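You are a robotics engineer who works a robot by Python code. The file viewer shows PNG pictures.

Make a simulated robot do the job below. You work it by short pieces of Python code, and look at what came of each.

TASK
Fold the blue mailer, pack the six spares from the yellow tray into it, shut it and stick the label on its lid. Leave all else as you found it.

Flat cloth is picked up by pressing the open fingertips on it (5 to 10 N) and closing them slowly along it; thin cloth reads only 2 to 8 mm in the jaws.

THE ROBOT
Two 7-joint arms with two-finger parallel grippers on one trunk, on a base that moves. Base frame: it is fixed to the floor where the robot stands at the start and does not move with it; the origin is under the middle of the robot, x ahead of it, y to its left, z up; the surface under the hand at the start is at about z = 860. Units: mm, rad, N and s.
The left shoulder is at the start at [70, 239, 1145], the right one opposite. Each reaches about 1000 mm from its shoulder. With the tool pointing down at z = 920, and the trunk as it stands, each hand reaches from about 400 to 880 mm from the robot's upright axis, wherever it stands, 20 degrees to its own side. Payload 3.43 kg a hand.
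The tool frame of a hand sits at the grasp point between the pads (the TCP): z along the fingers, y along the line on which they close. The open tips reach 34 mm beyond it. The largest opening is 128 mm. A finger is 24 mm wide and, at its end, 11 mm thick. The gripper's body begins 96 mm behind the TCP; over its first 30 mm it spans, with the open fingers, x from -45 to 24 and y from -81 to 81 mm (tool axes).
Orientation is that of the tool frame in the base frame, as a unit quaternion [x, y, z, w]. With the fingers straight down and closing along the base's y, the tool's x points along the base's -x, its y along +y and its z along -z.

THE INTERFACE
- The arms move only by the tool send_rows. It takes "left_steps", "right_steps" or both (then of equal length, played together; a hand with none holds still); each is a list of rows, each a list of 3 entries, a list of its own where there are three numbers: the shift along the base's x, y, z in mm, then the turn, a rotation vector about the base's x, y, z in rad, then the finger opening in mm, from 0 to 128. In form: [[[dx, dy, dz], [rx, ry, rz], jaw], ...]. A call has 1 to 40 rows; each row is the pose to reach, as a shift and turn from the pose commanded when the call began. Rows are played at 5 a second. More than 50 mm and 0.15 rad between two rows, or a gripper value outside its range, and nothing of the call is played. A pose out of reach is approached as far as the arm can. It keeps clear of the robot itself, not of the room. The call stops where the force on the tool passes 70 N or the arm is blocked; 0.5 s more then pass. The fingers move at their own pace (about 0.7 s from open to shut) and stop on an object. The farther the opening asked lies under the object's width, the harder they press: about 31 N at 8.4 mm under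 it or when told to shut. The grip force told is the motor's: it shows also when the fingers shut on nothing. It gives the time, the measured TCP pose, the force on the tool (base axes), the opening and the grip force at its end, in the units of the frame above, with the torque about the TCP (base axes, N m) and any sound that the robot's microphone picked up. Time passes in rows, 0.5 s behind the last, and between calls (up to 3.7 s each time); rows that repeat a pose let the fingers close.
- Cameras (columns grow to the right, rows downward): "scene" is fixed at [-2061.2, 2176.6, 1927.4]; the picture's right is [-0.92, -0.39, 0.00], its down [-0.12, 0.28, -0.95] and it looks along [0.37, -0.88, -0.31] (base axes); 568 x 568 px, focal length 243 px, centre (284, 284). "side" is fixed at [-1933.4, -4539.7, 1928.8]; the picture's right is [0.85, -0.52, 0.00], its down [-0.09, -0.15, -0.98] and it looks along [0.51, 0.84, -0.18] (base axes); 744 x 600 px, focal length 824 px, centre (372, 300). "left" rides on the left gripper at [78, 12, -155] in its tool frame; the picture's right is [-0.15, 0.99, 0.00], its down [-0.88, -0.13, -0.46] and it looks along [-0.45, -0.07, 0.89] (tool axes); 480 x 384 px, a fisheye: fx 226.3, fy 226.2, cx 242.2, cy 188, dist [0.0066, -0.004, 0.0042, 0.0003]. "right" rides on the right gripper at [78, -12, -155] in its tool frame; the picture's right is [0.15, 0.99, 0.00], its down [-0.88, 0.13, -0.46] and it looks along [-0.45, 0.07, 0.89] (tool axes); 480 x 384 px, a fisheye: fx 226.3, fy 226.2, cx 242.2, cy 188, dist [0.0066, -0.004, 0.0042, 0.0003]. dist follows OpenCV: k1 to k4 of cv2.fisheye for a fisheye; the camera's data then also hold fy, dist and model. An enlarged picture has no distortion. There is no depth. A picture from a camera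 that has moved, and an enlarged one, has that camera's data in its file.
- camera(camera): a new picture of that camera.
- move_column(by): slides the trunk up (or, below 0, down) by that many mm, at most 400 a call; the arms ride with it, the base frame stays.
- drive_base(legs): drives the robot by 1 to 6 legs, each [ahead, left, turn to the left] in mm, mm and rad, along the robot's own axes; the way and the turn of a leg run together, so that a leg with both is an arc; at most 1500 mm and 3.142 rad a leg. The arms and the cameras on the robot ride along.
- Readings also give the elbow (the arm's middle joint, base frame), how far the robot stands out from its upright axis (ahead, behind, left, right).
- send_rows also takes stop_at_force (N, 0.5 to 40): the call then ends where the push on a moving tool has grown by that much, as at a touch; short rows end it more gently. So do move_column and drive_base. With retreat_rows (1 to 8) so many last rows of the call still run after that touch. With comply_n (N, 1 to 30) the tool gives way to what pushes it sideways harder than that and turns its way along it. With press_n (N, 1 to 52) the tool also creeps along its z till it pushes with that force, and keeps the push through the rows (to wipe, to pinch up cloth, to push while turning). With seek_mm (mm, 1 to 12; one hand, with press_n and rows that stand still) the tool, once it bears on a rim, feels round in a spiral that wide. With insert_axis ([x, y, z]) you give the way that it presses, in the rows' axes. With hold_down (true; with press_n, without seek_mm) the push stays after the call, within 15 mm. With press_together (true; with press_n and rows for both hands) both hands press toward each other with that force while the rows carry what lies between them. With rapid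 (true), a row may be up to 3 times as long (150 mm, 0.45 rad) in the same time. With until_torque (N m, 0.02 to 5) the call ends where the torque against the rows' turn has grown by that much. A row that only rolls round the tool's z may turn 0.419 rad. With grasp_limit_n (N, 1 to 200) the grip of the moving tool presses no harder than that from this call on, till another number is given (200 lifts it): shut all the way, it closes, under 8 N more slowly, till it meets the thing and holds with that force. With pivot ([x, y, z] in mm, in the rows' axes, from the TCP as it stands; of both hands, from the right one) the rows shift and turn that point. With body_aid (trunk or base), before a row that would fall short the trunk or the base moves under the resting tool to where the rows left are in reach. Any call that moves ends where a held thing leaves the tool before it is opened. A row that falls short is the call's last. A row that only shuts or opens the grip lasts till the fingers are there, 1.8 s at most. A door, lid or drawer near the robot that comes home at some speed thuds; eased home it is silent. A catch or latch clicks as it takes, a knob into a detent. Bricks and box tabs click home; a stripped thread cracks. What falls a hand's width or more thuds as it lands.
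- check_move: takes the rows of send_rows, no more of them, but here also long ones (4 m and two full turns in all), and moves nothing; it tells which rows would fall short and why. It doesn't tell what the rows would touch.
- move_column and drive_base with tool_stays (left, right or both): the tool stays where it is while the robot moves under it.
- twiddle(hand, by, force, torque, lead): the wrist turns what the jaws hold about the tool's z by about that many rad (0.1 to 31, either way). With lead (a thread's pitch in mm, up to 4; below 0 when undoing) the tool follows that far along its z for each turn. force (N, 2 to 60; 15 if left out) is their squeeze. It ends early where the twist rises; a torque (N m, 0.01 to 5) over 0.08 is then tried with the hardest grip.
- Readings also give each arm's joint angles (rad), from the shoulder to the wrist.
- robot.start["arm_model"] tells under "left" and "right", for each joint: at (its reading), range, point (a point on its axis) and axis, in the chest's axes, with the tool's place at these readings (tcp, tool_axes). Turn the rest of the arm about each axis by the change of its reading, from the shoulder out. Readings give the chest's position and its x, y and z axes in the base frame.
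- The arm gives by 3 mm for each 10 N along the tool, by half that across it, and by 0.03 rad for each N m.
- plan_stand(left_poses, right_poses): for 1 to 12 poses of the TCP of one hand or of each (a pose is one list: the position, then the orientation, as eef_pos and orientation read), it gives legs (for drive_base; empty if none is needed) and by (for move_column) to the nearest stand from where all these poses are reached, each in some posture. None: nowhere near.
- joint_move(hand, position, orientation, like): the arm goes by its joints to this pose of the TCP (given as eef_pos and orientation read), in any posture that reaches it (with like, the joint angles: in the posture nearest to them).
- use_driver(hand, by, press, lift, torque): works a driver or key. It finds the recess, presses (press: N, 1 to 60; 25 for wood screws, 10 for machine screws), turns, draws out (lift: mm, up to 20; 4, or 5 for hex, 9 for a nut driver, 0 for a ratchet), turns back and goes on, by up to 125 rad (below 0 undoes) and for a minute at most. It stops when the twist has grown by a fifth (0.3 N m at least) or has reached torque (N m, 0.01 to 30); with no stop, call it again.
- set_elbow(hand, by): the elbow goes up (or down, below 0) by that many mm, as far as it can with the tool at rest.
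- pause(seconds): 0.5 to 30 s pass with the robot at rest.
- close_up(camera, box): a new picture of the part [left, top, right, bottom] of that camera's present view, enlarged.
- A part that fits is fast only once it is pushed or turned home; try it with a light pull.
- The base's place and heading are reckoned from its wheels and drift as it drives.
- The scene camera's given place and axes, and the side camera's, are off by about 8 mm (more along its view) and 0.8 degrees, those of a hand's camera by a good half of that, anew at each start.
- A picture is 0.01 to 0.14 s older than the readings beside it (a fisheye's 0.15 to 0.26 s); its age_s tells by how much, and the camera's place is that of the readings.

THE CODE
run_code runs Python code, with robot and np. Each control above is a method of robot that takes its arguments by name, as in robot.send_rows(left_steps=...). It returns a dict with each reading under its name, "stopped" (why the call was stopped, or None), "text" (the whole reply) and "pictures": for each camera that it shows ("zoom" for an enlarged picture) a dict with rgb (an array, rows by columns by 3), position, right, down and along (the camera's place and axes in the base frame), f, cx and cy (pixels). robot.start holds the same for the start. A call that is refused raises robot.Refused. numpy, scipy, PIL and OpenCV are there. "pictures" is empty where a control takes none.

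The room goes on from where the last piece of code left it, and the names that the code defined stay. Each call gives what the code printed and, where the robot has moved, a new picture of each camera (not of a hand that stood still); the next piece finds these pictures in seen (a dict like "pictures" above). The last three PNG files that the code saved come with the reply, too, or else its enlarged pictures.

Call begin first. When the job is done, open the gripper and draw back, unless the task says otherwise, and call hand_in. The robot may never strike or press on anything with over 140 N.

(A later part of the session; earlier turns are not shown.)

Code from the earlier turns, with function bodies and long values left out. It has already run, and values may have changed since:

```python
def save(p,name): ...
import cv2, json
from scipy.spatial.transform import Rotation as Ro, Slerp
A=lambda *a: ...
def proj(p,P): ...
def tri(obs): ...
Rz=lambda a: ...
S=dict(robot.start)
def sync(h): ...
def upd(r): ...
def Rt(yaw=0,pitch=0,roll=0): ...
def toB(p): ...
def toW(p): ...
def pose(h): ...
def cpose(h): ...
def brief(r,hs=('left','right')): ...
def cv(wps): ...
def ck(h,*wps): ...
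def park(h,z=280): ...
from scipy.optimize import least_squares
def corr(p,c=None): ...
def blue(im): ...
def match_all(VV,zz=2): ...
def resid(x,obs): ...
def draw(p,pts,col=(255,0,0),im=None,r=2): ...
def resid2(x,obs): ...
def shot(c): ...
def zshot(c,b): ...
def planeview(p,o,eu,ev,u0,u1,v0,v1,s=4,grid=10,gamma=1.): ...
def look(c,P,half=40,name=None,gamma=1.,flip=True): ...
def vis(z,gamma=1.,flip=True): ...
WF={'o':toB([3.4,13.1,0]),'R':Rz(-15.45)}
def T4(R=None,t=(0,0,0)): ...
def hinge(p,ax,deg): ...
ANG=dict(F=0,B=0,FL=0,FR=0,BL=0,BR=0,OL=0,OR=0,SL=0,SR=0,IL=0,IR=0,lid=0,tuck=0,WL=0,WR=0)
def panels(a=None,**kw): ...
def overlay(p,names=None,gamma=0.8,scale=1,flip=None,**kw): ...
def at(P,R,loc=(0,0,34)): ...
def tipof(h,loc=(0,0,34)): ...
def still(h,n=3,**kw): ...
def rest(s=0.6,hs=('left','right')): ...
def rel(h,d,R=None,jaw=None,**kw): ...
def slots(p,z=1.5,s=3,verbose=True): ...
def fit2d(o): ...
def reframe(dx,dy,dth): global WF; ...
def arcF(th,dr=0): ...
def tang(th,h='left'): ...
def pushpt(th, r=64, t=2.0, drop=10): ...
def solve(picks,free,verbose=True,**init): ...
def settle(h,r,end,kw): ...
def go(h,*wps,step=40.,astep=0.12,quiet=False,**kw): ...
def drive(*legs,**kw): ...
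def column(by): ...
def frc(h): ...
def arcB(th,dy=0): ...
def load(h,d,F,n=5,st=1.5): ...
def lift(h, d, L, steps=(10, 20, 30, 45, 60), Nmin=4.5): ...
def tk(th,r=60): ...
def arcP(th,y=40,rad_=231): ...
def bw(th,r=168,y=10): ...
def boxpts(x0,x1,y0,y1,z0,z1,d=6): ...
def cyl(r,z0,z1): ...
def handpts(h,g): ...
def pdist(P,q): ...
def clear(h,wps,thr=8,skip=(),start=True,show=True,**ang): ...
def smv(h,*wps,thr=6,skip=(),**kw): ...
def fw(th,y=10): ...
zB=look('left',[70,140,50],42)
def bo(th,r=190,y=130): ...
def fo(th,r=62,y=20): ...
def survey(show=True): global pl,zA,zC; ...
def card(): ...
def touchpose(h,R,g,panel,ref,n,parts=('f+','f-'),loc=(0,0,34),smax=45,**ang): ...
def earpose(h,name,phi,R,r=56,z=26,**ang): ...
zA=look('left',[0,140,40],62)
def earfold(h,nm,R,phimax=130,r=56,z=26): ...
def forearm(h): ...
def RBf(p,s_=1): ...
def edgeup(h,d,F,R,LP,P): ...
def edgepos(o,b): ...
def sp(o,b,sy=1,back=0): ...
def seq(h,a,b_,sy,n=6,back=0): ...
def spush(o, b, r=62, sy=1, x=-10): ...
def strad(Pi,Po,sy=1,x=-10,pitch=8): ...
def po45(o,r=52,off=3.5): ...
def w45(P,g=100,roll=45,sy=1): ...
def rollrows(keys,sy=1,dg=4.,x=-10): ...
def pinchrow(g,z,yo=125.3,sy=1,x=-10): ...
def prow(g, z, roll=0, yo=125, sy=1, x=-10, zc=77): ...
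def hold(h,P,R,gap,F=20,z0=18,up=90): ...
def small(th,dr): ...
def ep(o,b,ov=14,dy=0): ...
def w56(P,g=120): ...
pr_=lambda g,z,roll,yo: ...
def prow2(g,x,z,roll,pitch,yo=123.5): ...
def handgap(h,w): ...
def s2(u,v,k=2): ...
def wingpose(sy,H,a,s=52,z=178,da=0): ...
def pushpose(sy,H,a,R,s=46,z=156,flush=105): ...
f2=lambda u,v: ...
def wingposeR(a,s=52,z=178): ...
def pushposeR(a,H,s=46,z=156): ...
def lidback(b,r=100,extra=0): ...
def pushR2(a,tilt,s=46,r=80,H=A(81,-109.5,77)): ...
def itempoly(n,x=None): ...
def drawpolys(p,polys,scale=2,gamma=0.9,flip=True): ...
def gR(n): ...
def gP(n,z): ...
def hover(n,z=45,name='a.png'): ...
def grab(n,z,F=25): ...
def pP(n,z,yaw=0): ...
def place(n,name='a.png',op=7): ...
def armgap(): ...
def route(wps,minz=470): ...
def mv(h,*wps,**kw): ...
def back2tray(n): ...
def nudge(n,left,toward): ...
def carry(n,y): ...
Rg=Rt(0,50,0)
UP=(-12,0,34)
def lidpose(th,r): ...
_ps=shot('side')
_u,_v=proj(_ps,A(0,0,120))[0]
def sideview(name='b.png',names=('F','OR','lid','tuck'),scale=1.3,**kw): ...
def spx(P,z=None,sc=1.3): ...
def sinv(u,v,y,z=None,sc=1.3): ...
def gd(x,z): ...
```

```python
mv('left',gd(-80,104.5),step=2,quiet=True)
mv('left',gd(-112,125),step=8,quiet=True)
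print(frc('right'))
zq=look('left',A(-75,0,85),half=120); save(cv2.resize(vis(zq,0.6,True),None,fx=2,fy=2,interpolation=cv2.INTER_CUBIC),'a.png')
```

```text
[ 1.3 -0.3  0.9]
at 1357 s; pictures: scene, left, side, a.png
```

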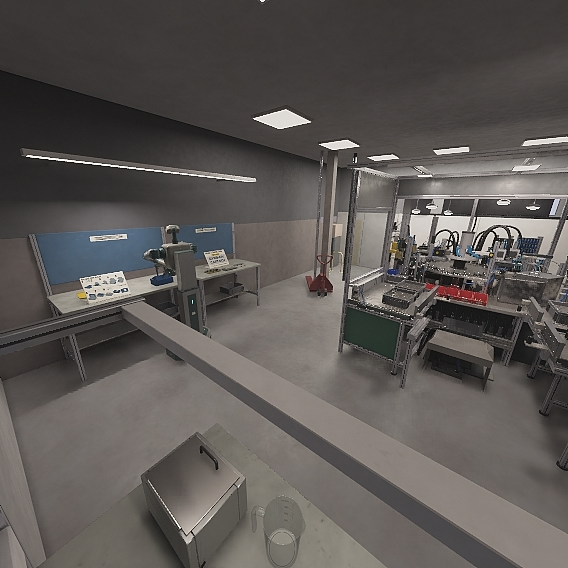

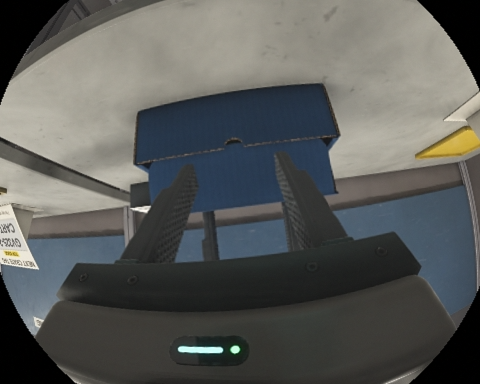

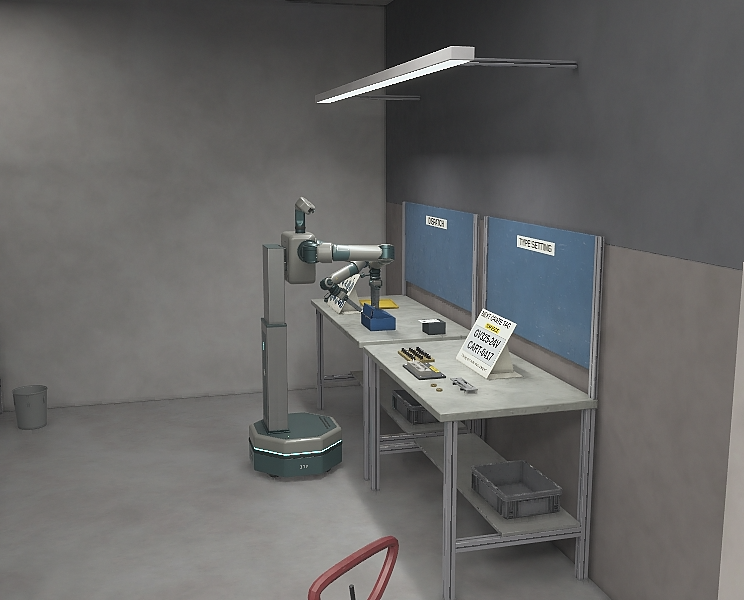

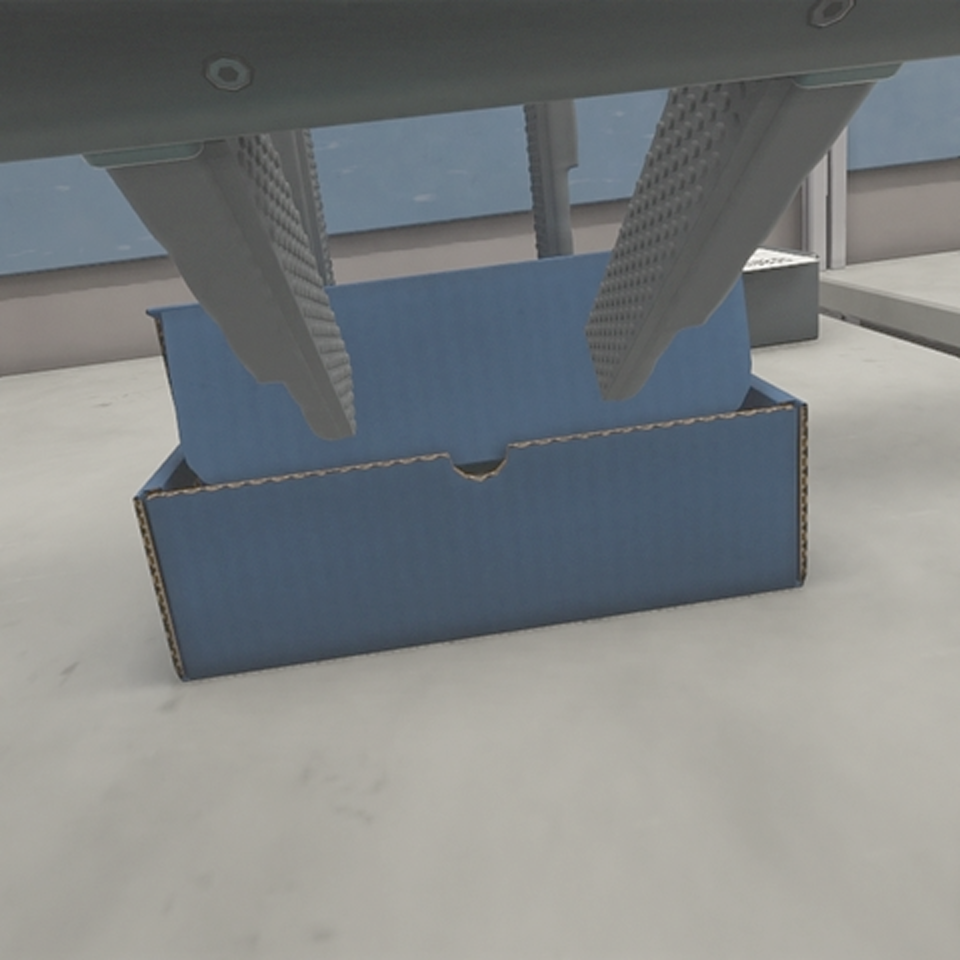

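```python
for th in (72,77,82,86,89):
    r=mv('right',lidpose(th,120),step=2.5,stop_at_force=10)
    if r['stopped']: break
zs=sideview(tuck=90,lid=90)
```

```text
right W [-22.9   1.4 151.3] F [-1.7  0.3  3. ] T [0.12, 0.03, 0.02] gap 90.2 grip 0.1
right W [-23.8   0.  141.6] F [-0.9 -0.4  2. ] T [0.11, 0.03, 0.01] gap 90.3 grip 0.3
right W [-26.1   1.1 128.9] F [ 1.4 -0.6  1.5] T [0.07, -0.03, -0.04] gap 90.2 grip 0.1
right W [-27.1  -0.  120.9] F [-1.2 -0.6  1.8] T [0.05, 0.1, 0.03] gap 90.0 grip 0.1
right W [-25.6   1.1 117.8] F [-0.5 -1.   1.8] T [0.08, 0.05, 0.07] gap 90.0 grip 0.1
at 1363 s; pictures: scene, right, side, b.png
```

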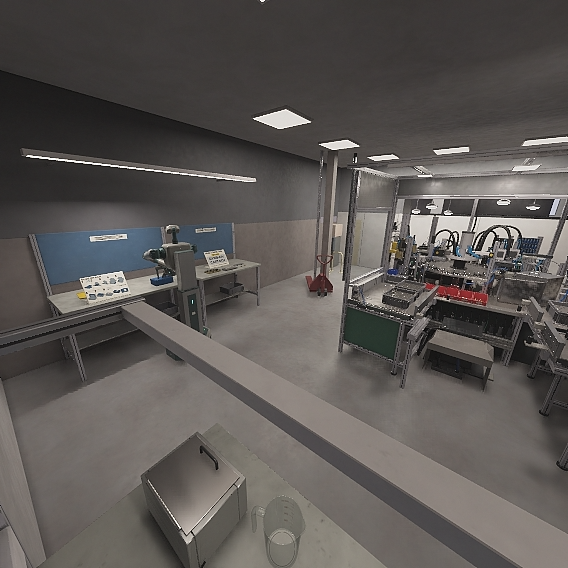

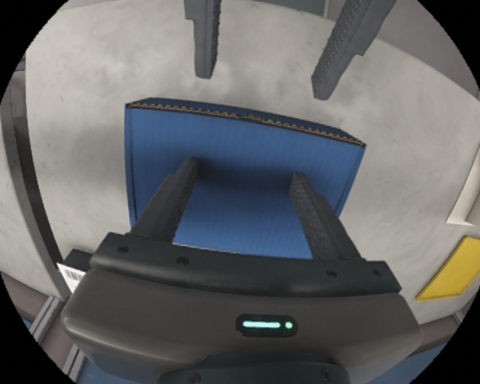

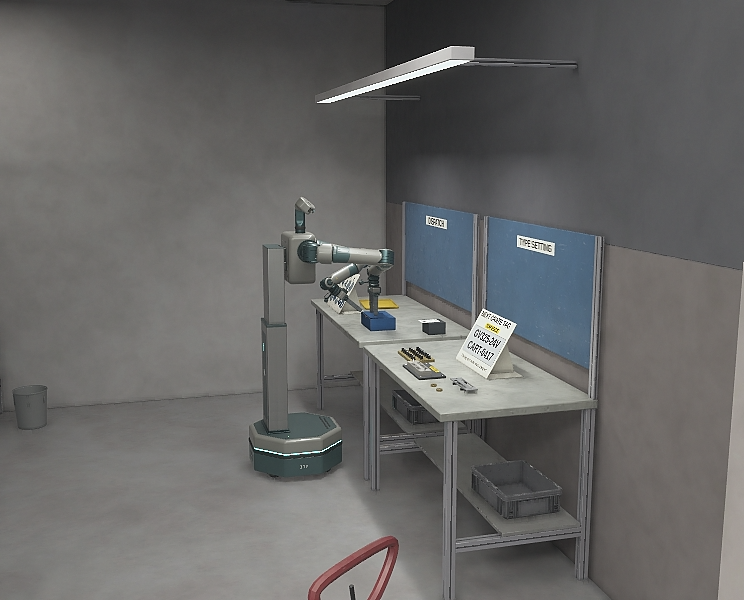

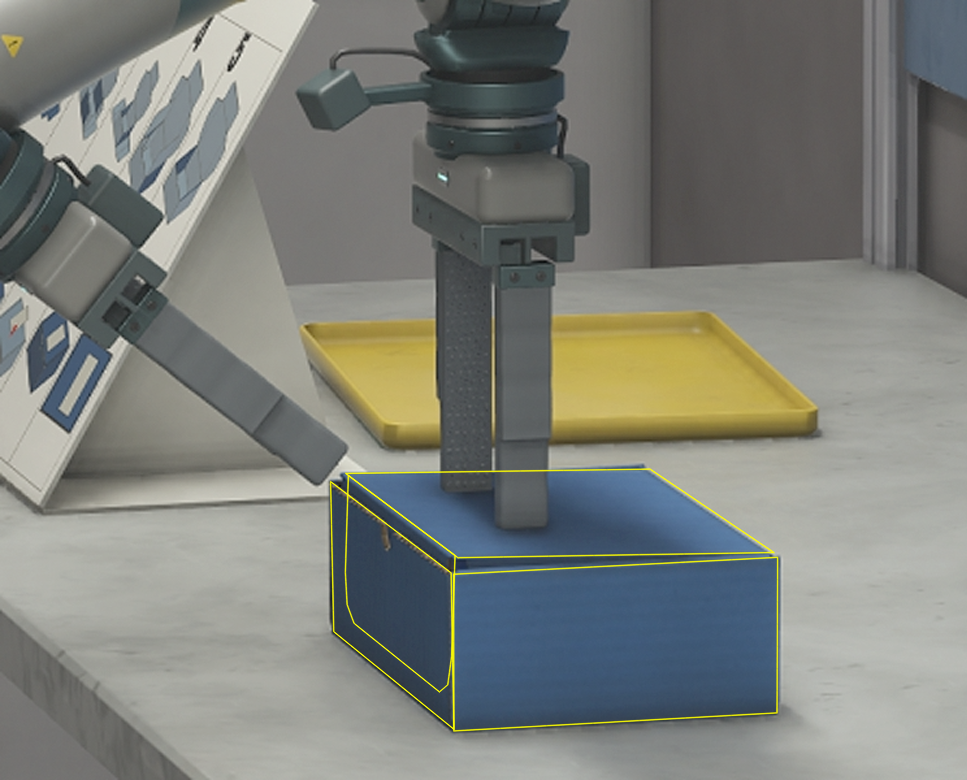

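```python
p,R=cpose('right')
for i in range(6):
    r=mv('right',(p+A(0,0,-2*(i+1)),R),step=1,stop_at_force=8)
    still('right',3,quiet=True); f=frc('right'); print(tipof('right').round(1),f)
    if f[2]>9 or r['stopped']: break
zs=sideview(name='a.png',names=None)
rel('right',[0,0,8],step=1.5,quiet=True); rel('right',[0,0,60],step=10,quiet=True)
zs=sideview(names=None)
```

```text
right W [-26.5  -0.2 113.2] F [ 0.3 -0.1  1.6] T [0.1, 0.01, -0.01] gap 90.2 grip 0.0
[-26.5  -0.3  78.8] [ 0.7 -0.3  0.8]
right W [-27.5  -0.7 110.5] F [-0.2 -0.3  0.3] T [0.09, -0.04, 0.0] gap 90.2 grip 0.3
[-27.3  -0.8  76.4] [0.3 1.  1.1]
right W [-26.3   0.3 109.1] F [ 0.2 -1.4  1.5] T [0.03, 0.01, 0.0] gap 90.0 grip 0.1
[-26.5   0.5  75.1] [ 0.4 -2.2  1.3]
right W [-26.3   0.7 109. ] F [-0.9 -1.5  3.1] T [0.09, 0.01, 0.0] gap 89.9 grip 0.1
[-26.4   0.6  74.8] [-1.1 -1.7  3.7]
right W [-26.3   0.7 108.7] F [-1.7 -3.4 11.7] T [0.01, -0.06, -0.03] gap 89.9 grip 0.1
[-26.4   0.7  74.6] [-2.2 -3.5 11. ]
at 1374 s; pictures: scene, right, side, a.png, b.png
```

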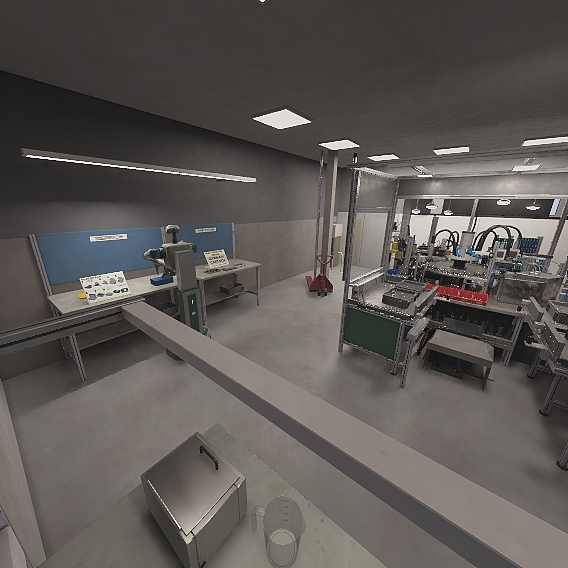

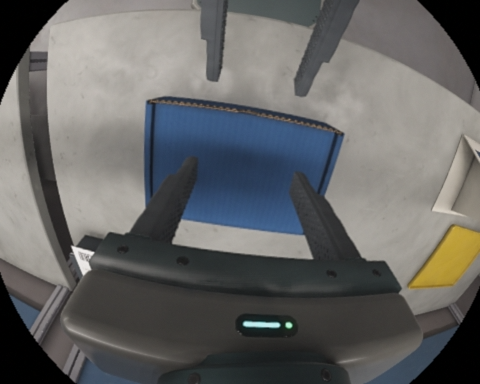

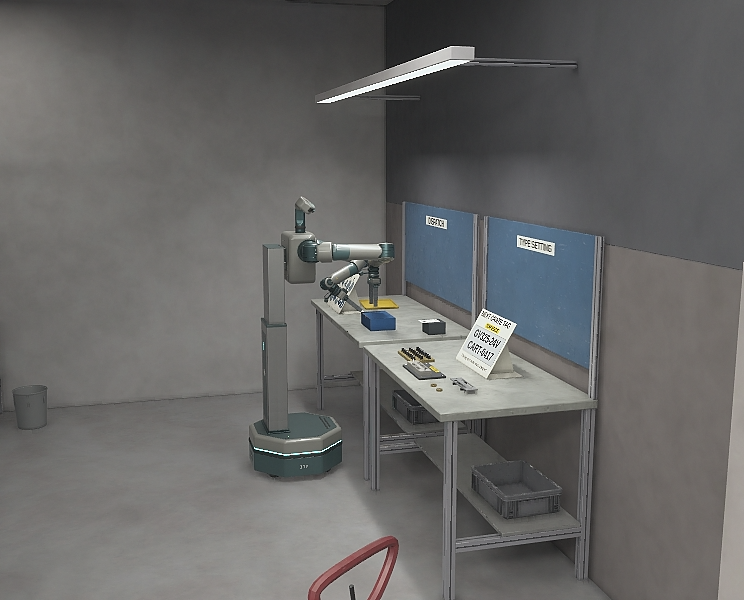

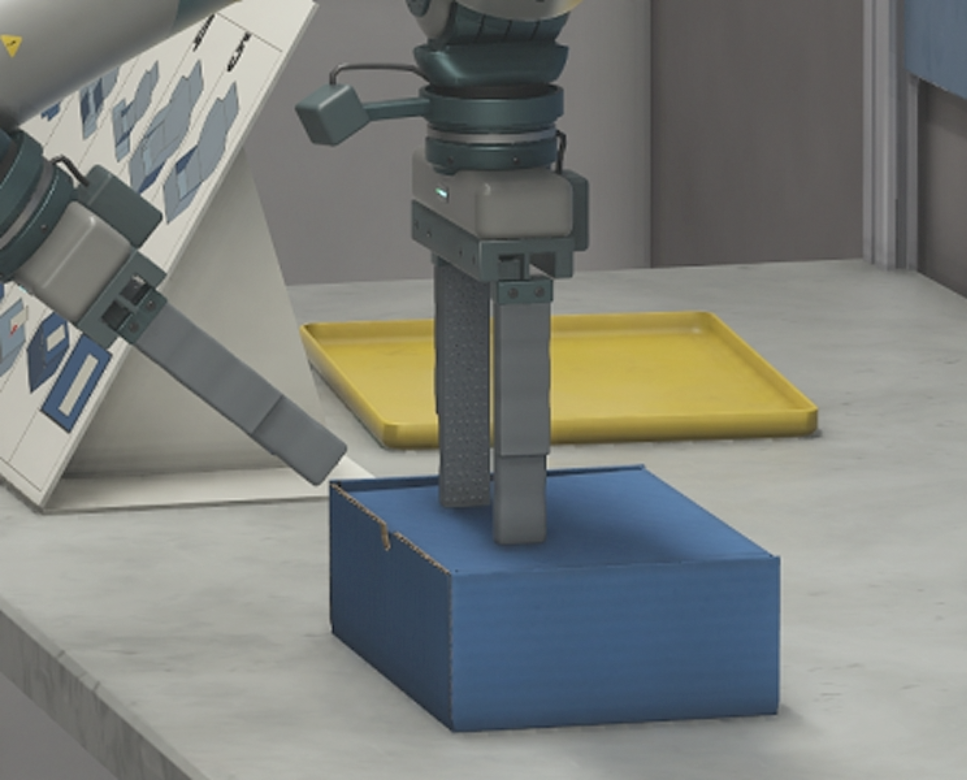

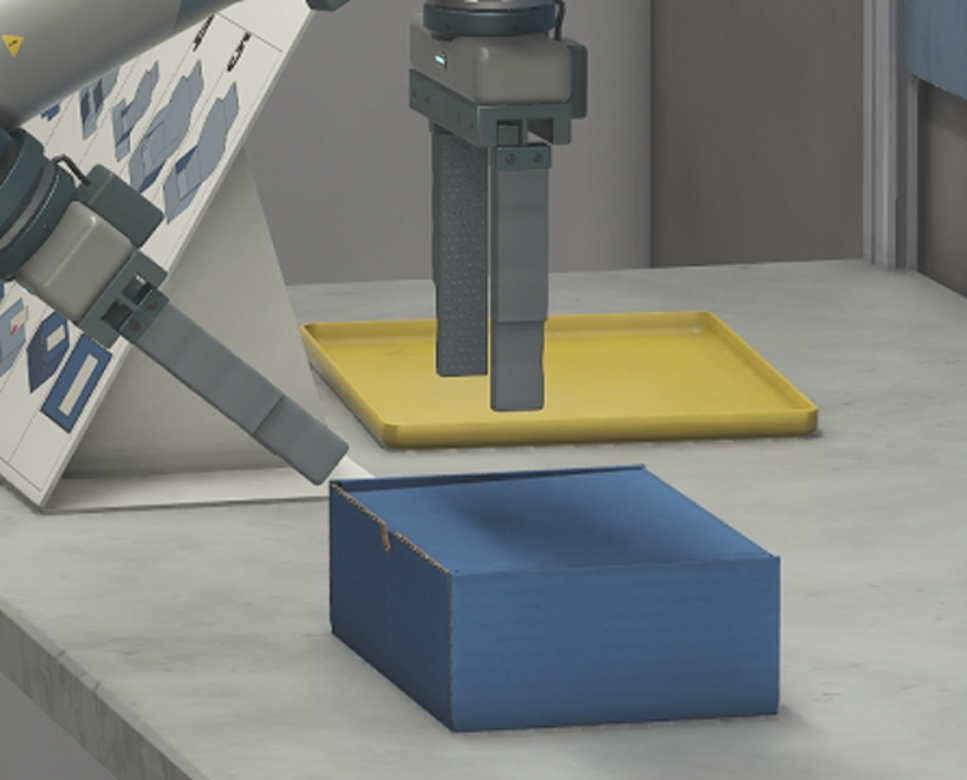

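```python
ANG.update(lid=93.8,tuck=88,WL=90,WR=90)
smv('left',(at(A(-130,120,200),Rt(0,30,0)),Rt(0,30,0),70),step=25)
smv('right',(A(40,-150,220),Rt(0,0,0),110),(A(235,-258,210),Rt(0,0,0),110),step=35)
zA=look('right',A(245,-258,80),half=65); save(cv2.resize(vis(zA,1,True),None,fx=2,fy=2,interpolation=cv2.INTER_CUBIC),'a.png')
smv('right',(A(110,-258,150),Rt(0,45,0),110),step=35)
zB=look('right',A(235,-258,65),half=55); save(cv2.resize(vis(zB,0.8,True),None,fx=2,fy=2,interpolation=cv2.INTER_CUBIC),'b.png')
_ps=shot('side'); _u,_v=proj(_ps,A(245,-258,60))[0]; SB2=[_u-22,_v-18,_u+22,_v+18]
zS=zshot('side',SB2); save(vis(zS,0.8,False),'c.png')
```

```text
left W [-145.9   36.9  166.4] F [-0.1  0.8 -0.7] T [0.0, -0.01, 0.0] gap 70.4 grip 0.1
  >> left hand out of reach, approached as far as the arm can: row 3 (row 3: joint 4 at its end (1 is at the shoulder); short by 18.0 mm and 0.035 rad)
Traceback (most recent call last):
  File "code168", line 3, in <module>
    smv('left',(at(A(-130,120,200),Rt(0,30,0)),Rt(0,30,0),70),step=25)
    ~~~^^^^^^^^^^^^^^^^^^^^^^^^^^^^^^^^^^^^^^^^^^^^^^^^^^^^^^^^^^^^^^^
  File "code45", line 49, in smv
    return mv(h,*wps,**kw)
  File "code142", line 8, in mv
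    sync(h); raise Exception('fell short')
             ^^^^^^^^^^^^^^^^^^^^^^^^^^^^^
Exception: fell short
at 1375 s; pictures: scene, left, side
```

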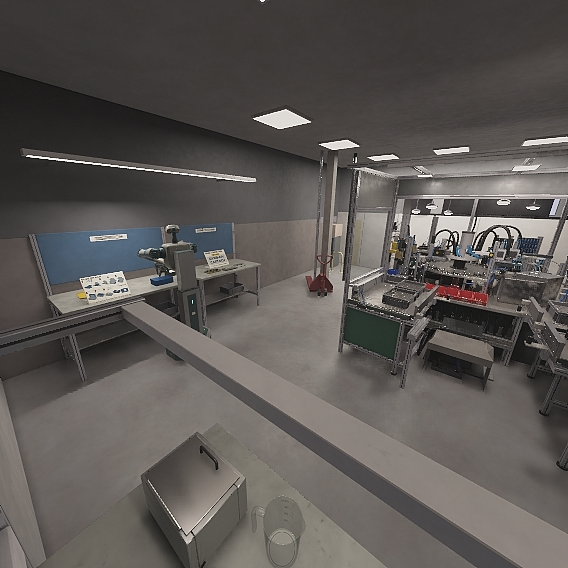

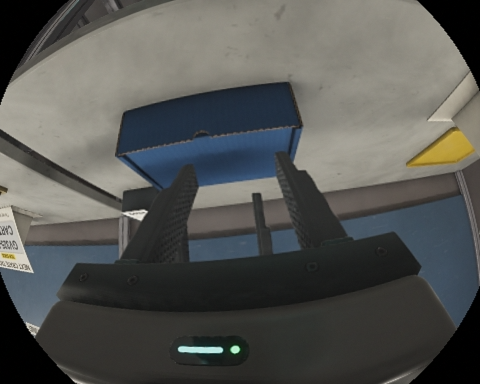

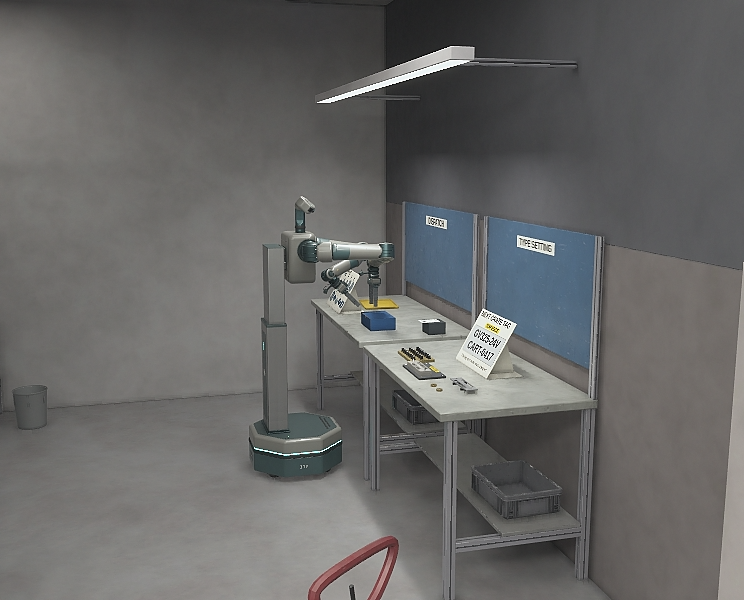

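```python
smv('right',(A(40,-150,220),Rt(0,0,0),110),(A(235,-258,210),Rt(0,0,0),110),step=35)
smv('left',(A(-100,60,190),Rt(0,25,0)),(A(-30,170,230),Rt(0,5,0)),step=25)
zA=look('right',A(245,-258,80),half=65); save(cv2.resize(vis(zA,1,True),None,fx=2,fy=2,interpolation=cv2.INTER_CUBIC),'a.png')
smv('right',(A(130,-258,140),Rt(0,45,0),110),step=35)
zB=look('right',A(235,-258,65),half=55); save(cv2.resize(vis(zB,0.8,True),None,fx=2,fy=2,interpolation=cv2.INTER_CUBIC),'b.png')
_ps=shot('side'); _u,_v=proj(_ps,A(255,-258,50))[0]; SB2=[_u-22,_v-18,_u+22,_v+18]
zS=zshot('side',SB2); save(vis(zS,0.8,False),'c.png')
```

```text
at 1383 s; pictures: scene, right, left, side, a.png, b.png, c.png
```

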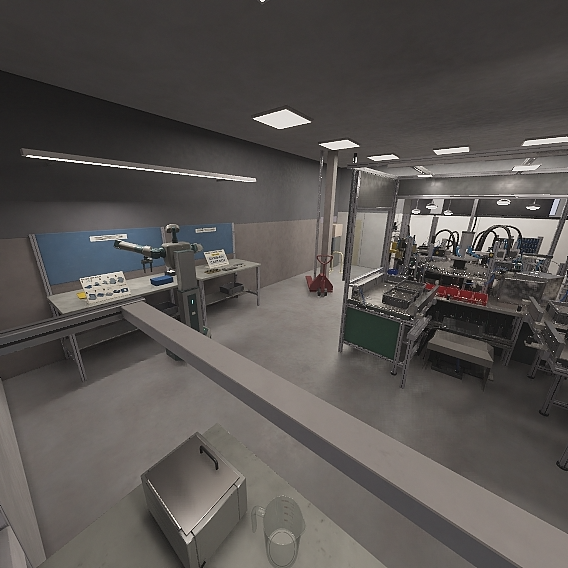

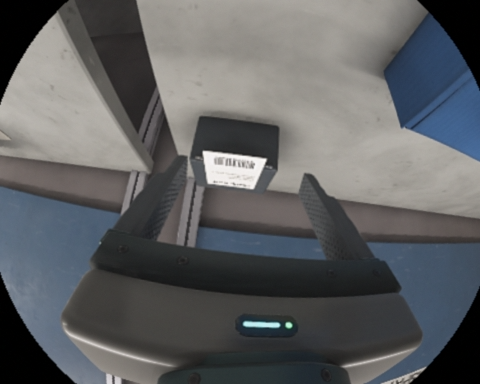

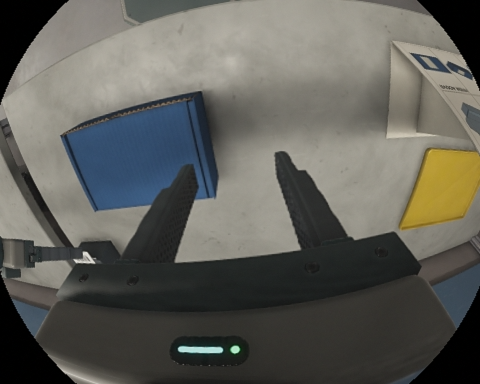

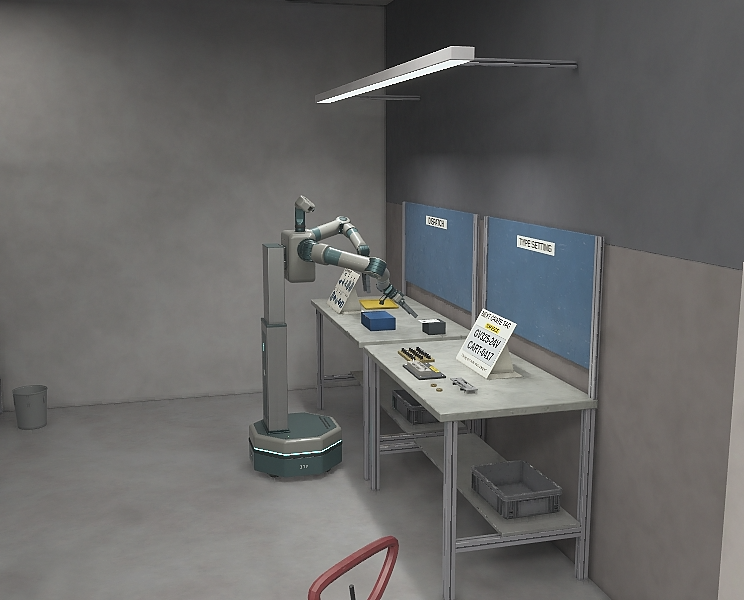

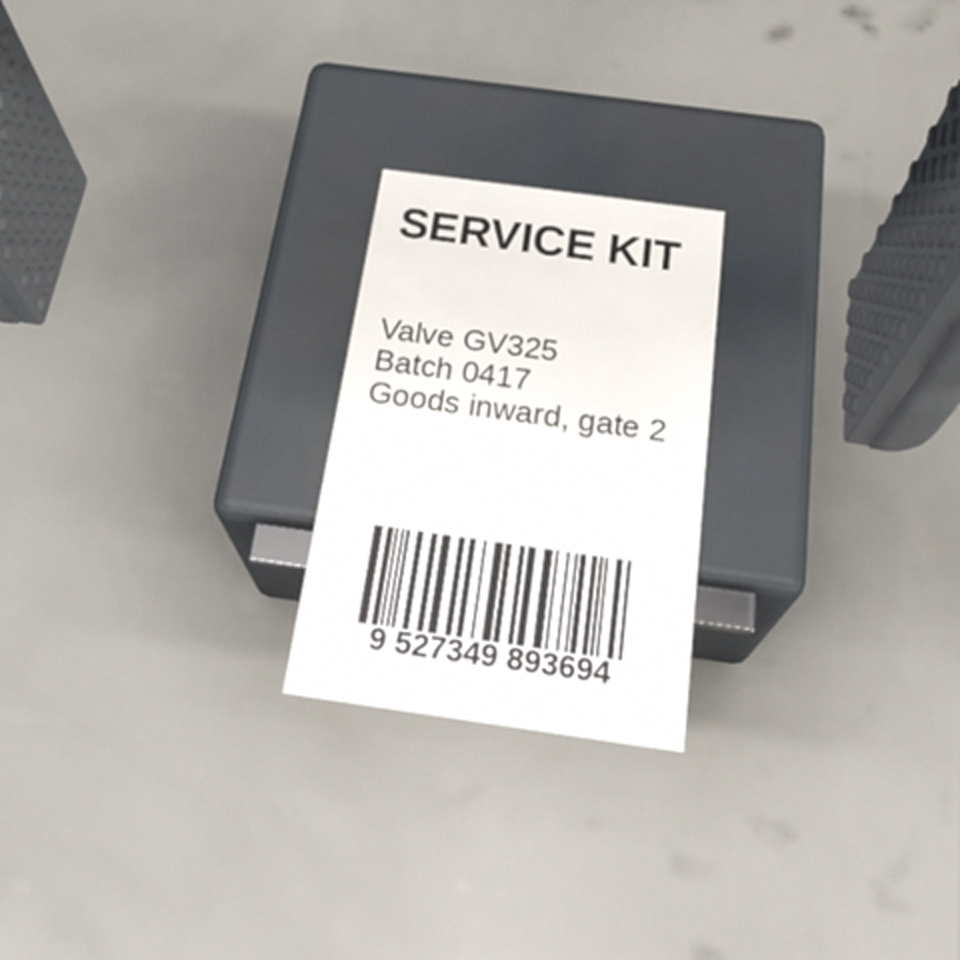

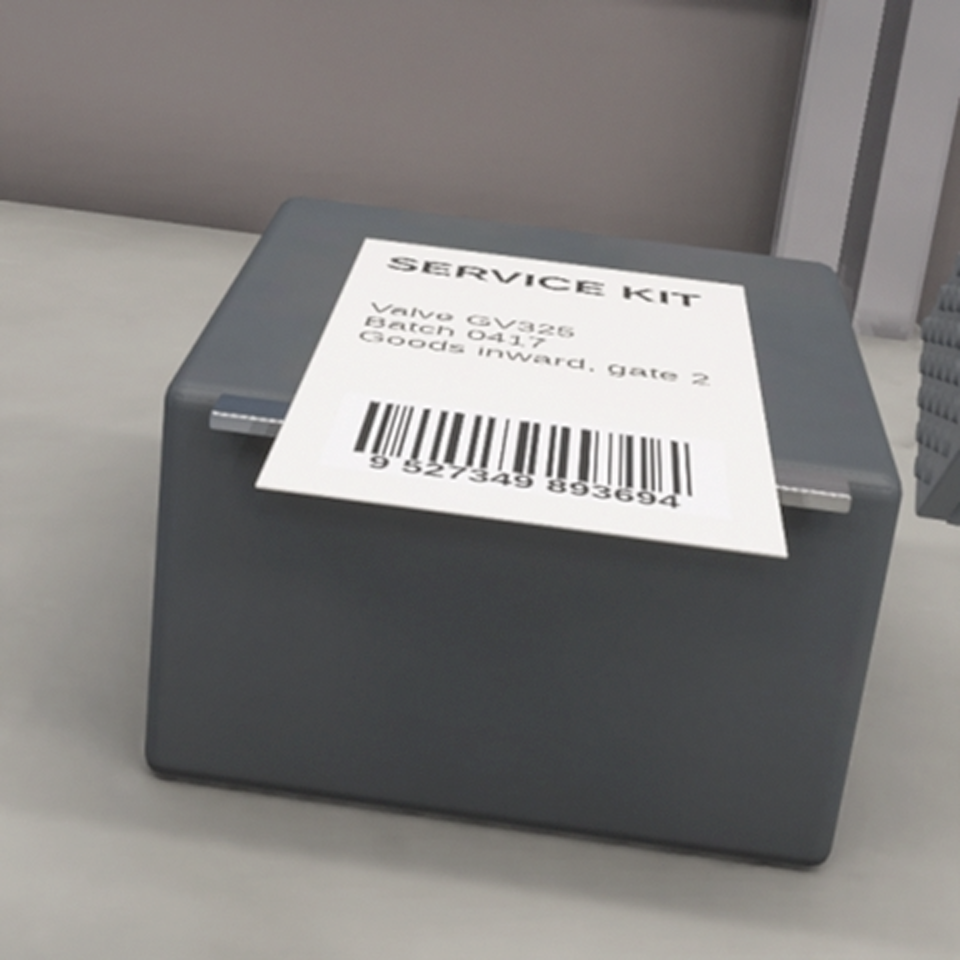

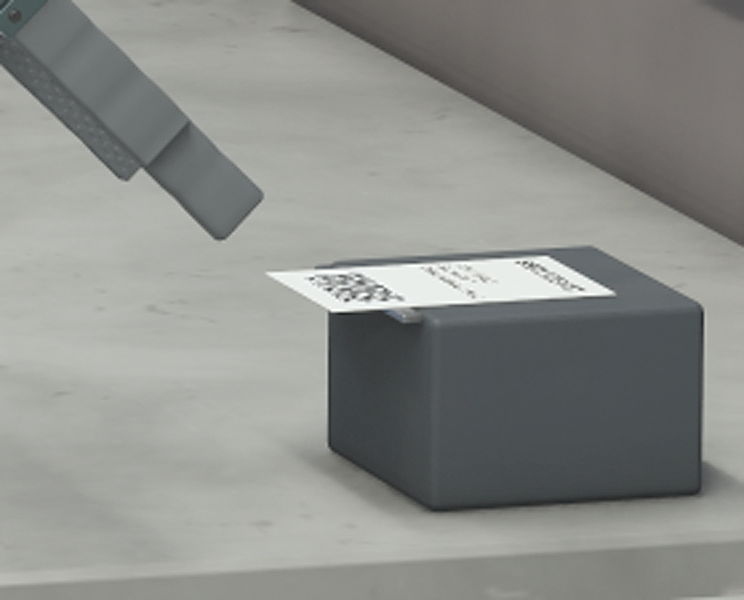

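```python
obs={'L_FL':((383,169),(365,238)),'L_FR':((725,211),(743,285)),'L_NR':((684,752),(788,557)),'L_NL':((283,693),(256,488)),
'bar_NL':((250,560),(210,411)),'bar_NR':((753,631),(849,494)),'D_NL':((216,503),(167,391)),'D_NR':((805,583),(900,484)),'D_FL':((314,65),(287,199)),'D_FR':((822,124),(832,264)),'Db_NL':((262,594),(148,769)),'Db_NR':((742,660),(826,862))}
LB={}
for k,(a,b) in obs.items():
    P,e=tri([(zA,*f2(*a)),(zB,*f2(*b))]); LB[k]=P; print(k,P.round(1),np.round(e,1))
```

```text
L_FL [ 306.2 -227.5   77.5] [0.1 0.1]
L_FR [ 307.7 -303.9   78. ] [0.1 0.1]
L_NR [ 193.6 -306.7   76.4] [0.1 0.1]
L_NL [ 191.9 -230.1   75.8] [0.1 0.1]
bar_NL [ 215.8 -217.7   75.9] [0.2 0.2]
bar_NR [ 218.  -317.5   76.5] [0. 0.]
D_NL [ 226.7 -207.9   73.4] [0.1 0.1]
D_NR [ 229.5 -327.1   74.3] [0. 0.]
D_FL [ 332.1 -206.1   75.3] [0.1 0.1]
D_FR [ 334.2 -323.9   76.6] [0.2 0.2]
Db_NL [ 224.8 -208.9    2.7] [0.1 0.1]
Db_NR [ 227.8 -326.4    3.5] [0.6 0.6]
at 1383 s; pictures: none, as the robot has not moved
```

```python
print(S['right_joint angles'])
for roll in (90,-90):
    R=Rt(1.3,82,roll); print(roll,'toolx',R.apply([1,0,0]).round(2),'tooly',R.apply([0,1,0]).round(2))
    g=at(A(209,-268,76),R); Rm=Rt(1.3,60,roll)
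    ck('right',(A(90,-268,170),Rm),(g+A(-60,0,20),R),(g,R))
    ck('right',(A(90,-268,170),Rm),(g+A(-60,0,20),R),(g+A(-100,0,70),R),(at(A(-40,0,130),Rt(0,78,roll)),Rt(0,78,roll)),(at(A(-40,0,88),Rt(0,78,roll)),Rt(0,78,roll)))
H=handpts('right',20); print({k:(v.min(0).round(0),v.max(0).round(0)) for k,v in H.items()})
```

```text
[1.389, 0.846, -1.948, 1.997, -2.791, 1.077, -1.47]
90 toolx [-0.1 -0.  -1. ] tooly [-1.  -0.   0.1]
right hand would fall short: row 2, 3 (row 2: the arm is stretched; short by 41.0 mm and 0.175 rad; the last pose is in reach with the trunk moved by -250.0 mm; with body_aid the robot looks for a place from which the rows are in reach)
right hand would fall short: row 2, 3 (row 2: the arm is stretched; short by 41.0 mm and 0.175 rad; another posture of the arm reaches the last pose; with body_aid the robot looks for a place from which the rows are in reach)
-90 toolx [-0.1 -0.  -1. ] tooly [ 1.   0.  -0.1]
right hand would fall short: row 1, 2, 3 (row 1: joint 3, 6 at its end (1 is at the shoulder); short by 5.0 mm and 0.14 rad; the last pose is in reach with the trunk moved by -150.0 mm; with body_aid the robot looks for a place from which the rows are in reach)
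right hand would fall short: row 1, 2, 3, 4, 5 (row 1: joint 3, 6 at its end (1 is at the shoulder); short by 5.0 mm and 0.14 rad; no clear posture reaches the last pose from here; it does with the base 212.0 mm ahead and 212.0 to the left and the trunk moved by -150.0; with body_aid the robot looks for a place from which the rows are in reach)
{'f+': (array([-14.,  10., -92.]), array([14., 26., 34.])), 'f-': (array([-14., -26., -92.]), array([ 14., -10.,  34.])), 'body': (array([ -45.,  -81., -138.]), array([ 24.,  81., -90.])), 'wrist': (array([ -48.,  -48., -280.]), array([  48.,   48., -144.])), 'cam': (array([  35.,  -30., -195.]), array([ 104.,    6., -153.]))}
at 1383 s; pictures: scene, side
```

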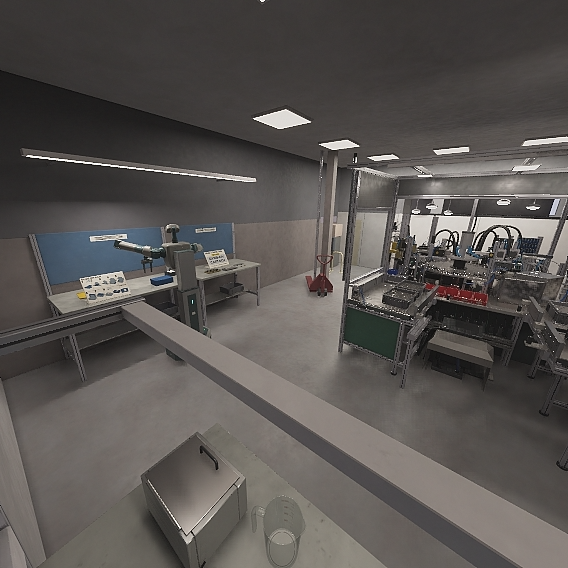

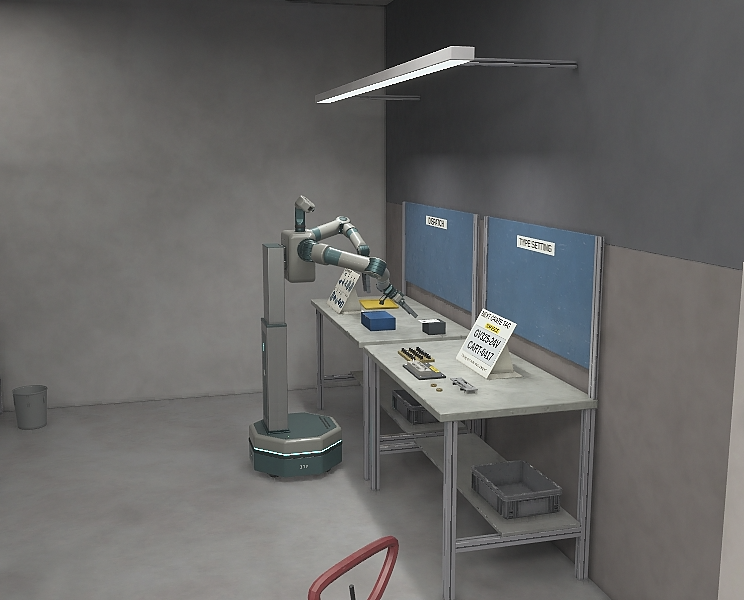

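```python
def Rh(yaw,p,tw): return Rt(yaw,p,0)*Rz(tw)
for tw in (90,-90):
    R=Rh(1.3,82,tw); print(tw,'toolx',R.apply([1,0,0]).round(2),'tooly',R.apply([0,1,0]).round(2))
    g=at(A(209,-268,76),R); Rm=Rh(1.3,60,tw)
    ck('right',(A(90,-268,170),Rm),(g+A(-60,0,20),R),(g,R))
    ck('right',(A(90,-268,170),Rm),(g+A(-60,0,20),R),(g+A(-100,0,70),R),(at(A(-40,0,130),Rh(0,78,tw)),Rh(0,78,tw)),(at(A(-40,0,88),Rh(0,78,tw)),Rh(0,78,tw)))
```

```text
90 toolx [-0.  1. -0.] tooly [0.1 0.  1. ]
right hand would fall short: row 1, 2, 3 (row 1: joint 5 at its end (1 is at the shoulder); short by 34.0 mm and 1.065 rad; another posture of the arm reaches the last pose; with body_aid the robot looks for a place from which the rows are in reach)
right hand would fall short: row 1, 2, 3, 4, 5 (row 1: joint 5 at its end (1 is at the shoulder); short by 34.0 mm and 1.065 rad; another posture of the arm reaches the last pose; with body_aid the robot looks for a place from which the rows are in reach)
-90 toolx [ 0. -1. -0.] tooly [-0.1 -0.  -1. ]
right hand would fall short: row 1, 2, 3 (row 1: joint 5 at its end (1 is at the shoulder); short by 40.0 mm and 1.239 rad; another posture of the arm reaches the last pose; with body_aid the robot looks for a place from which the rows are in reach)
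right hand would fall short: row 1, 2, 3, 4, 5 (row 1: joint 5 at its end (1 is at the shoulder); short by 40.0 mm and 1.239 rad; another posture of the arm reaches the last pose; with body_aid the robot looks for a place from which the rows are in reach)
at 1383 s; pictures: scene, side
```

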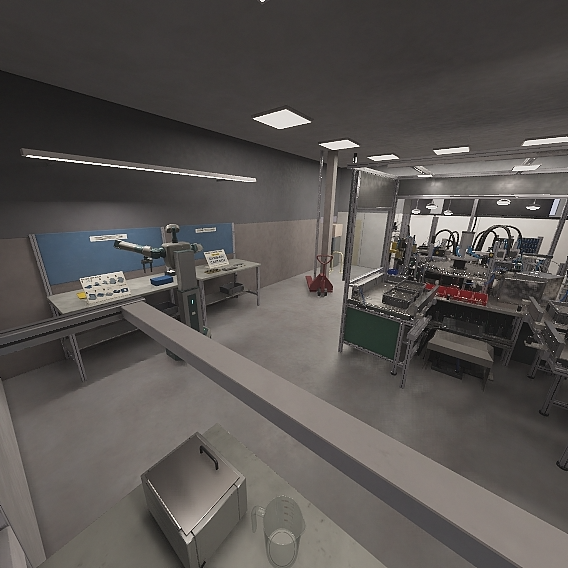

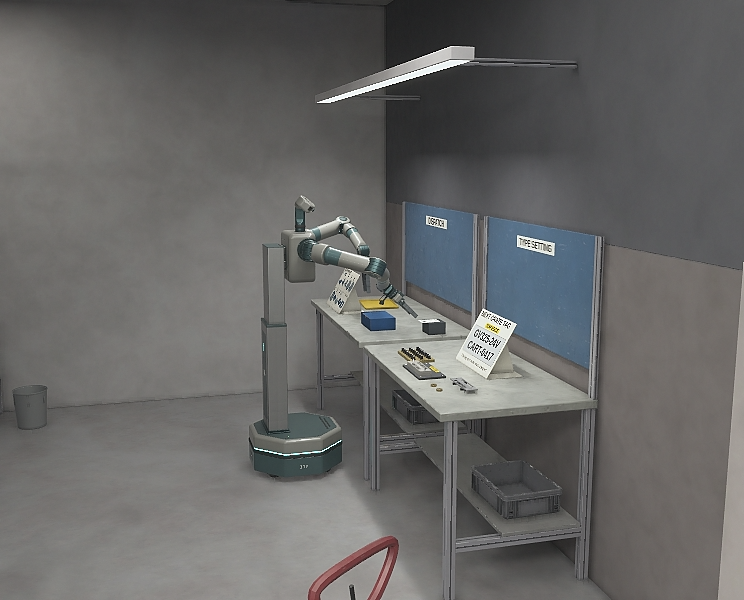

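```python
AM=robot.start['arm_model']
def fk(h,q,chest=None):
    m=AM[h]; Rr=Ro.identity(); t=np.zeros(3); pts=[]
    for a0,P,ax,qi in zip(m['at'],m['point'],m['axis'],q):
        P=np.array(P,float); pts.append(Rr.apply(P)+t); Ri=Ro.from_rotvec(np.array(ax)*(qi-a0))
        t=t+Rr.apply(P-Ri.apply(P)); Rr=Rr*Ri
    p=Rr.apply(m['tcp'])+t; R=Rr*Ro.from_matrix(np.array(m['tool_axes']).T)
    C=Ro.from_matrix(np.array(S['chest axes']).T); c=A(S['chest position']); off=np.zeros(3) if chest is None else A(chest)
    W=lambda x: toW(C.apply(x)+c)+off
    return W(p),WF['R'].inv()*C*R,[W(x) for x in pts]
p,R,pts=fk('right',S['right_joint angles']); print(p,pose('right')[0],np.degrees((R*pose('right')[1].inv()).magnitude()),np.round(pts))
def ik(h,P,R,q0,chest=None,w=2.):
    rg=np.array(AM[h]['range'])
    def f(q):
        p,Q,_=fk(h,q,chest); return np.r_[p-P,300*(Q*R.inv()).as_rotvec(),w*(q-q0)]
    s_=least_squares(f,np.clip(q0,rg[:,0]+0.06,rg[:,1]-0.06),bounds=(rg[:,0]+0.05,rg[:,1]-0.05))
    return s_.x,np.linalg.norm(s_.fun[:6])
for ch in ([0,0,0],[-120,0,-100]):
  for tw in (90,-90):
    q=np.array([1.2,0.8,-1.9,2.0,0.35,-1.0,0.]); print('chest',ch,'tw',tw)
    R=Rh(1.3,82,tw); g=at(A(209,-268,76),R); R2=Rh(0,78,tw)
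    for P,Q in ((g+A(-40,0,120),R),(g,R),(g+A(-100,0,70),R),(at(A(-40,-130,130),R2),R2),(at(A(-40,0,88),R2),R2)):
        q,e=ik('right',P,Q,q,ch); print('  ',q.round(2),round(e,1),fk('right',q,ch)[2][3].round(0))
```

```text
[ 126.1 -256.1  141.9] [ 130.3 -256.5  139.7] 0.2276360890932528 [[-469. -165.  518.]
 [-467. -241.  518.]
 [-382. -336.  503.]
 [-163. -537.  451.]
 [-105. -456.  399.]
 [ -41. -256.  308.]
 [  -2. -256.  270.]]
chest [0, 0, 0] tw 90
   [ 1.6  0.7 -2.5  2.  -0.5 -1.5 -2.3] 0.0 [-120. -493.  491.]
   [ 1.3  0.6 -2.5  1.6 -0.5 -1.4 -2.2] 0.0 [-105. -442.  403.]
   [ 1.4  0.7 -2.5  2.1 -0.6 -1.6 -2.3] 0.0 [-132. -497.  437.]
   [ 0.9  0.6 -2.1  2.3 -0.7 -2.  -2.9] 0.0 [-181. -435.  264.]
   [ 0.8  0.2 -2.   2.  -0.7 -2.  -3. ] 0.2 [-186. -312.  202.]
chest [0, 0, 0] tw -90
   [ 1.1  0.9 -1.8  2.  -0.6 -1.2  0.4] 0.0 [-213. -558.  378.]
   [ 0.9  0.8 -1.8  1.6 -0.7 -1.1  0.6] 0.0 [-195. -506.  318.]
   [ 0.9  0.9 -1.9  2.1 -0.7 -1.3  0.4] 0.0 [-236. -560.  347.]
   [ 0.7  0.6 -1.9  2.3 -0.8 -1.8  0.1] 0.0 [-229. -456.  233.]
   [ 0.7  0.3 -1.8  2.  -0.8 -1.9  0.1] 0.0 [-219. -325.  178.]
chest [-120, 0, -100] tw 90
   [ 1.8  0.6 -2.5  1.8 -0.2 -1.1 -2.3] 0.0 [-227. -467.  480.]
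   [ 1.6  0.5 -2.5  1.5 -0.4 -1.1 -2.1] 0.0 [-199. -422.  383.]
   [ 1.7  0.7 -2.5  1.9 -0.3 -1.3 -2.3] 0.0 [-233. -483.  439.]
   [ 1.5  0.4 -2.4  2.3 -0.1 -1.9 -2.4] 0.0 [-182. -378.  381.]
   [ 1.4  0.1 -2.2  2.  -0.  -1.9 -2.5] 0.0 [-169. -255.  321.]
chest [-120, 0, -100] tw -90
   [ 1.3  0.8 -1.7  1.8 -0.3 -1.   0.2] 0.0 [-289. -537.  329.]
   [ 1.1  0.7 -1.7  1.5 -0.5 -0.9  0.4] 0.0 [-273. -489.  263.]
   [ 1.2  0.9 -1.7  1.9 -0.4 -1.1  0.3] 0.0 [-314. -551.  299.]
   [ 1.   0.6 -1.7  2.3 -0.4 -1.7  0.1] 0.0 [-276. -465.  225.]
   [ 0.9  0.3 -1.7  2.  -0.5 -1.8  0.1] 0.0 [-247. -332.  172.]
at 1383 s; pictures: none, as the robot has not moved
```

```python
smv('right',(A(150,-270,330),Rt(0,35,0),24),step=35)
drive([-90,0,0]); column(-40)
print(pose('right')[0],pose('left')[0])
RL=Rh(1.3,82,-90); P=A(110,-275,300)
q,e=ik('right',P,RL,np.array([1.3,0.8,-1.7,1.9,-0.3,-1.0,0.2])); print(q.round(2),e)
r=upd(robot.joint_move(hand='right',position=[float(v) for v in toB(P)],orientation=[float(v) for v in (WF['R']*RL).as_quat()],like=[float(v) for v in q])); sync('right')
print(r['stopped'],S['right_joint angles'],pose('right')[0],toW(S['right_elbow']))
g=at(A(209,-268,76),RL); R2=Rh(0,78,-90)
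ck('right',(g+A(-45,0,25),RL),(g,RL),(g+A(-100,0,70),RL),(at(A(-40,-130,130),R2),R2),(at(A(-40,0,88),R2),R2),(at(A(-100,0,90),R2),R2))
```

```text
chest [-620.5   -4.6  522.6] [108.8, -24.4, -0.266] None
chest [-624.2   -4.8  482.5] None
[  63.3 -274.8  289.9] [-115.4  164.4  190.1]
[ 1.3  0.9 -1.7  2.  -0.2 -1.1  0.2] 0.0050288181356042665
None [1.36, 0.958, -1.723, 2.077, -0.225, -1.136, 0.18] [ 109.4 -275.9  299.4] [-283.5 -568.5  416.9]
every row is in reach
at 1392 s; pictures: scene, right, left, side
```

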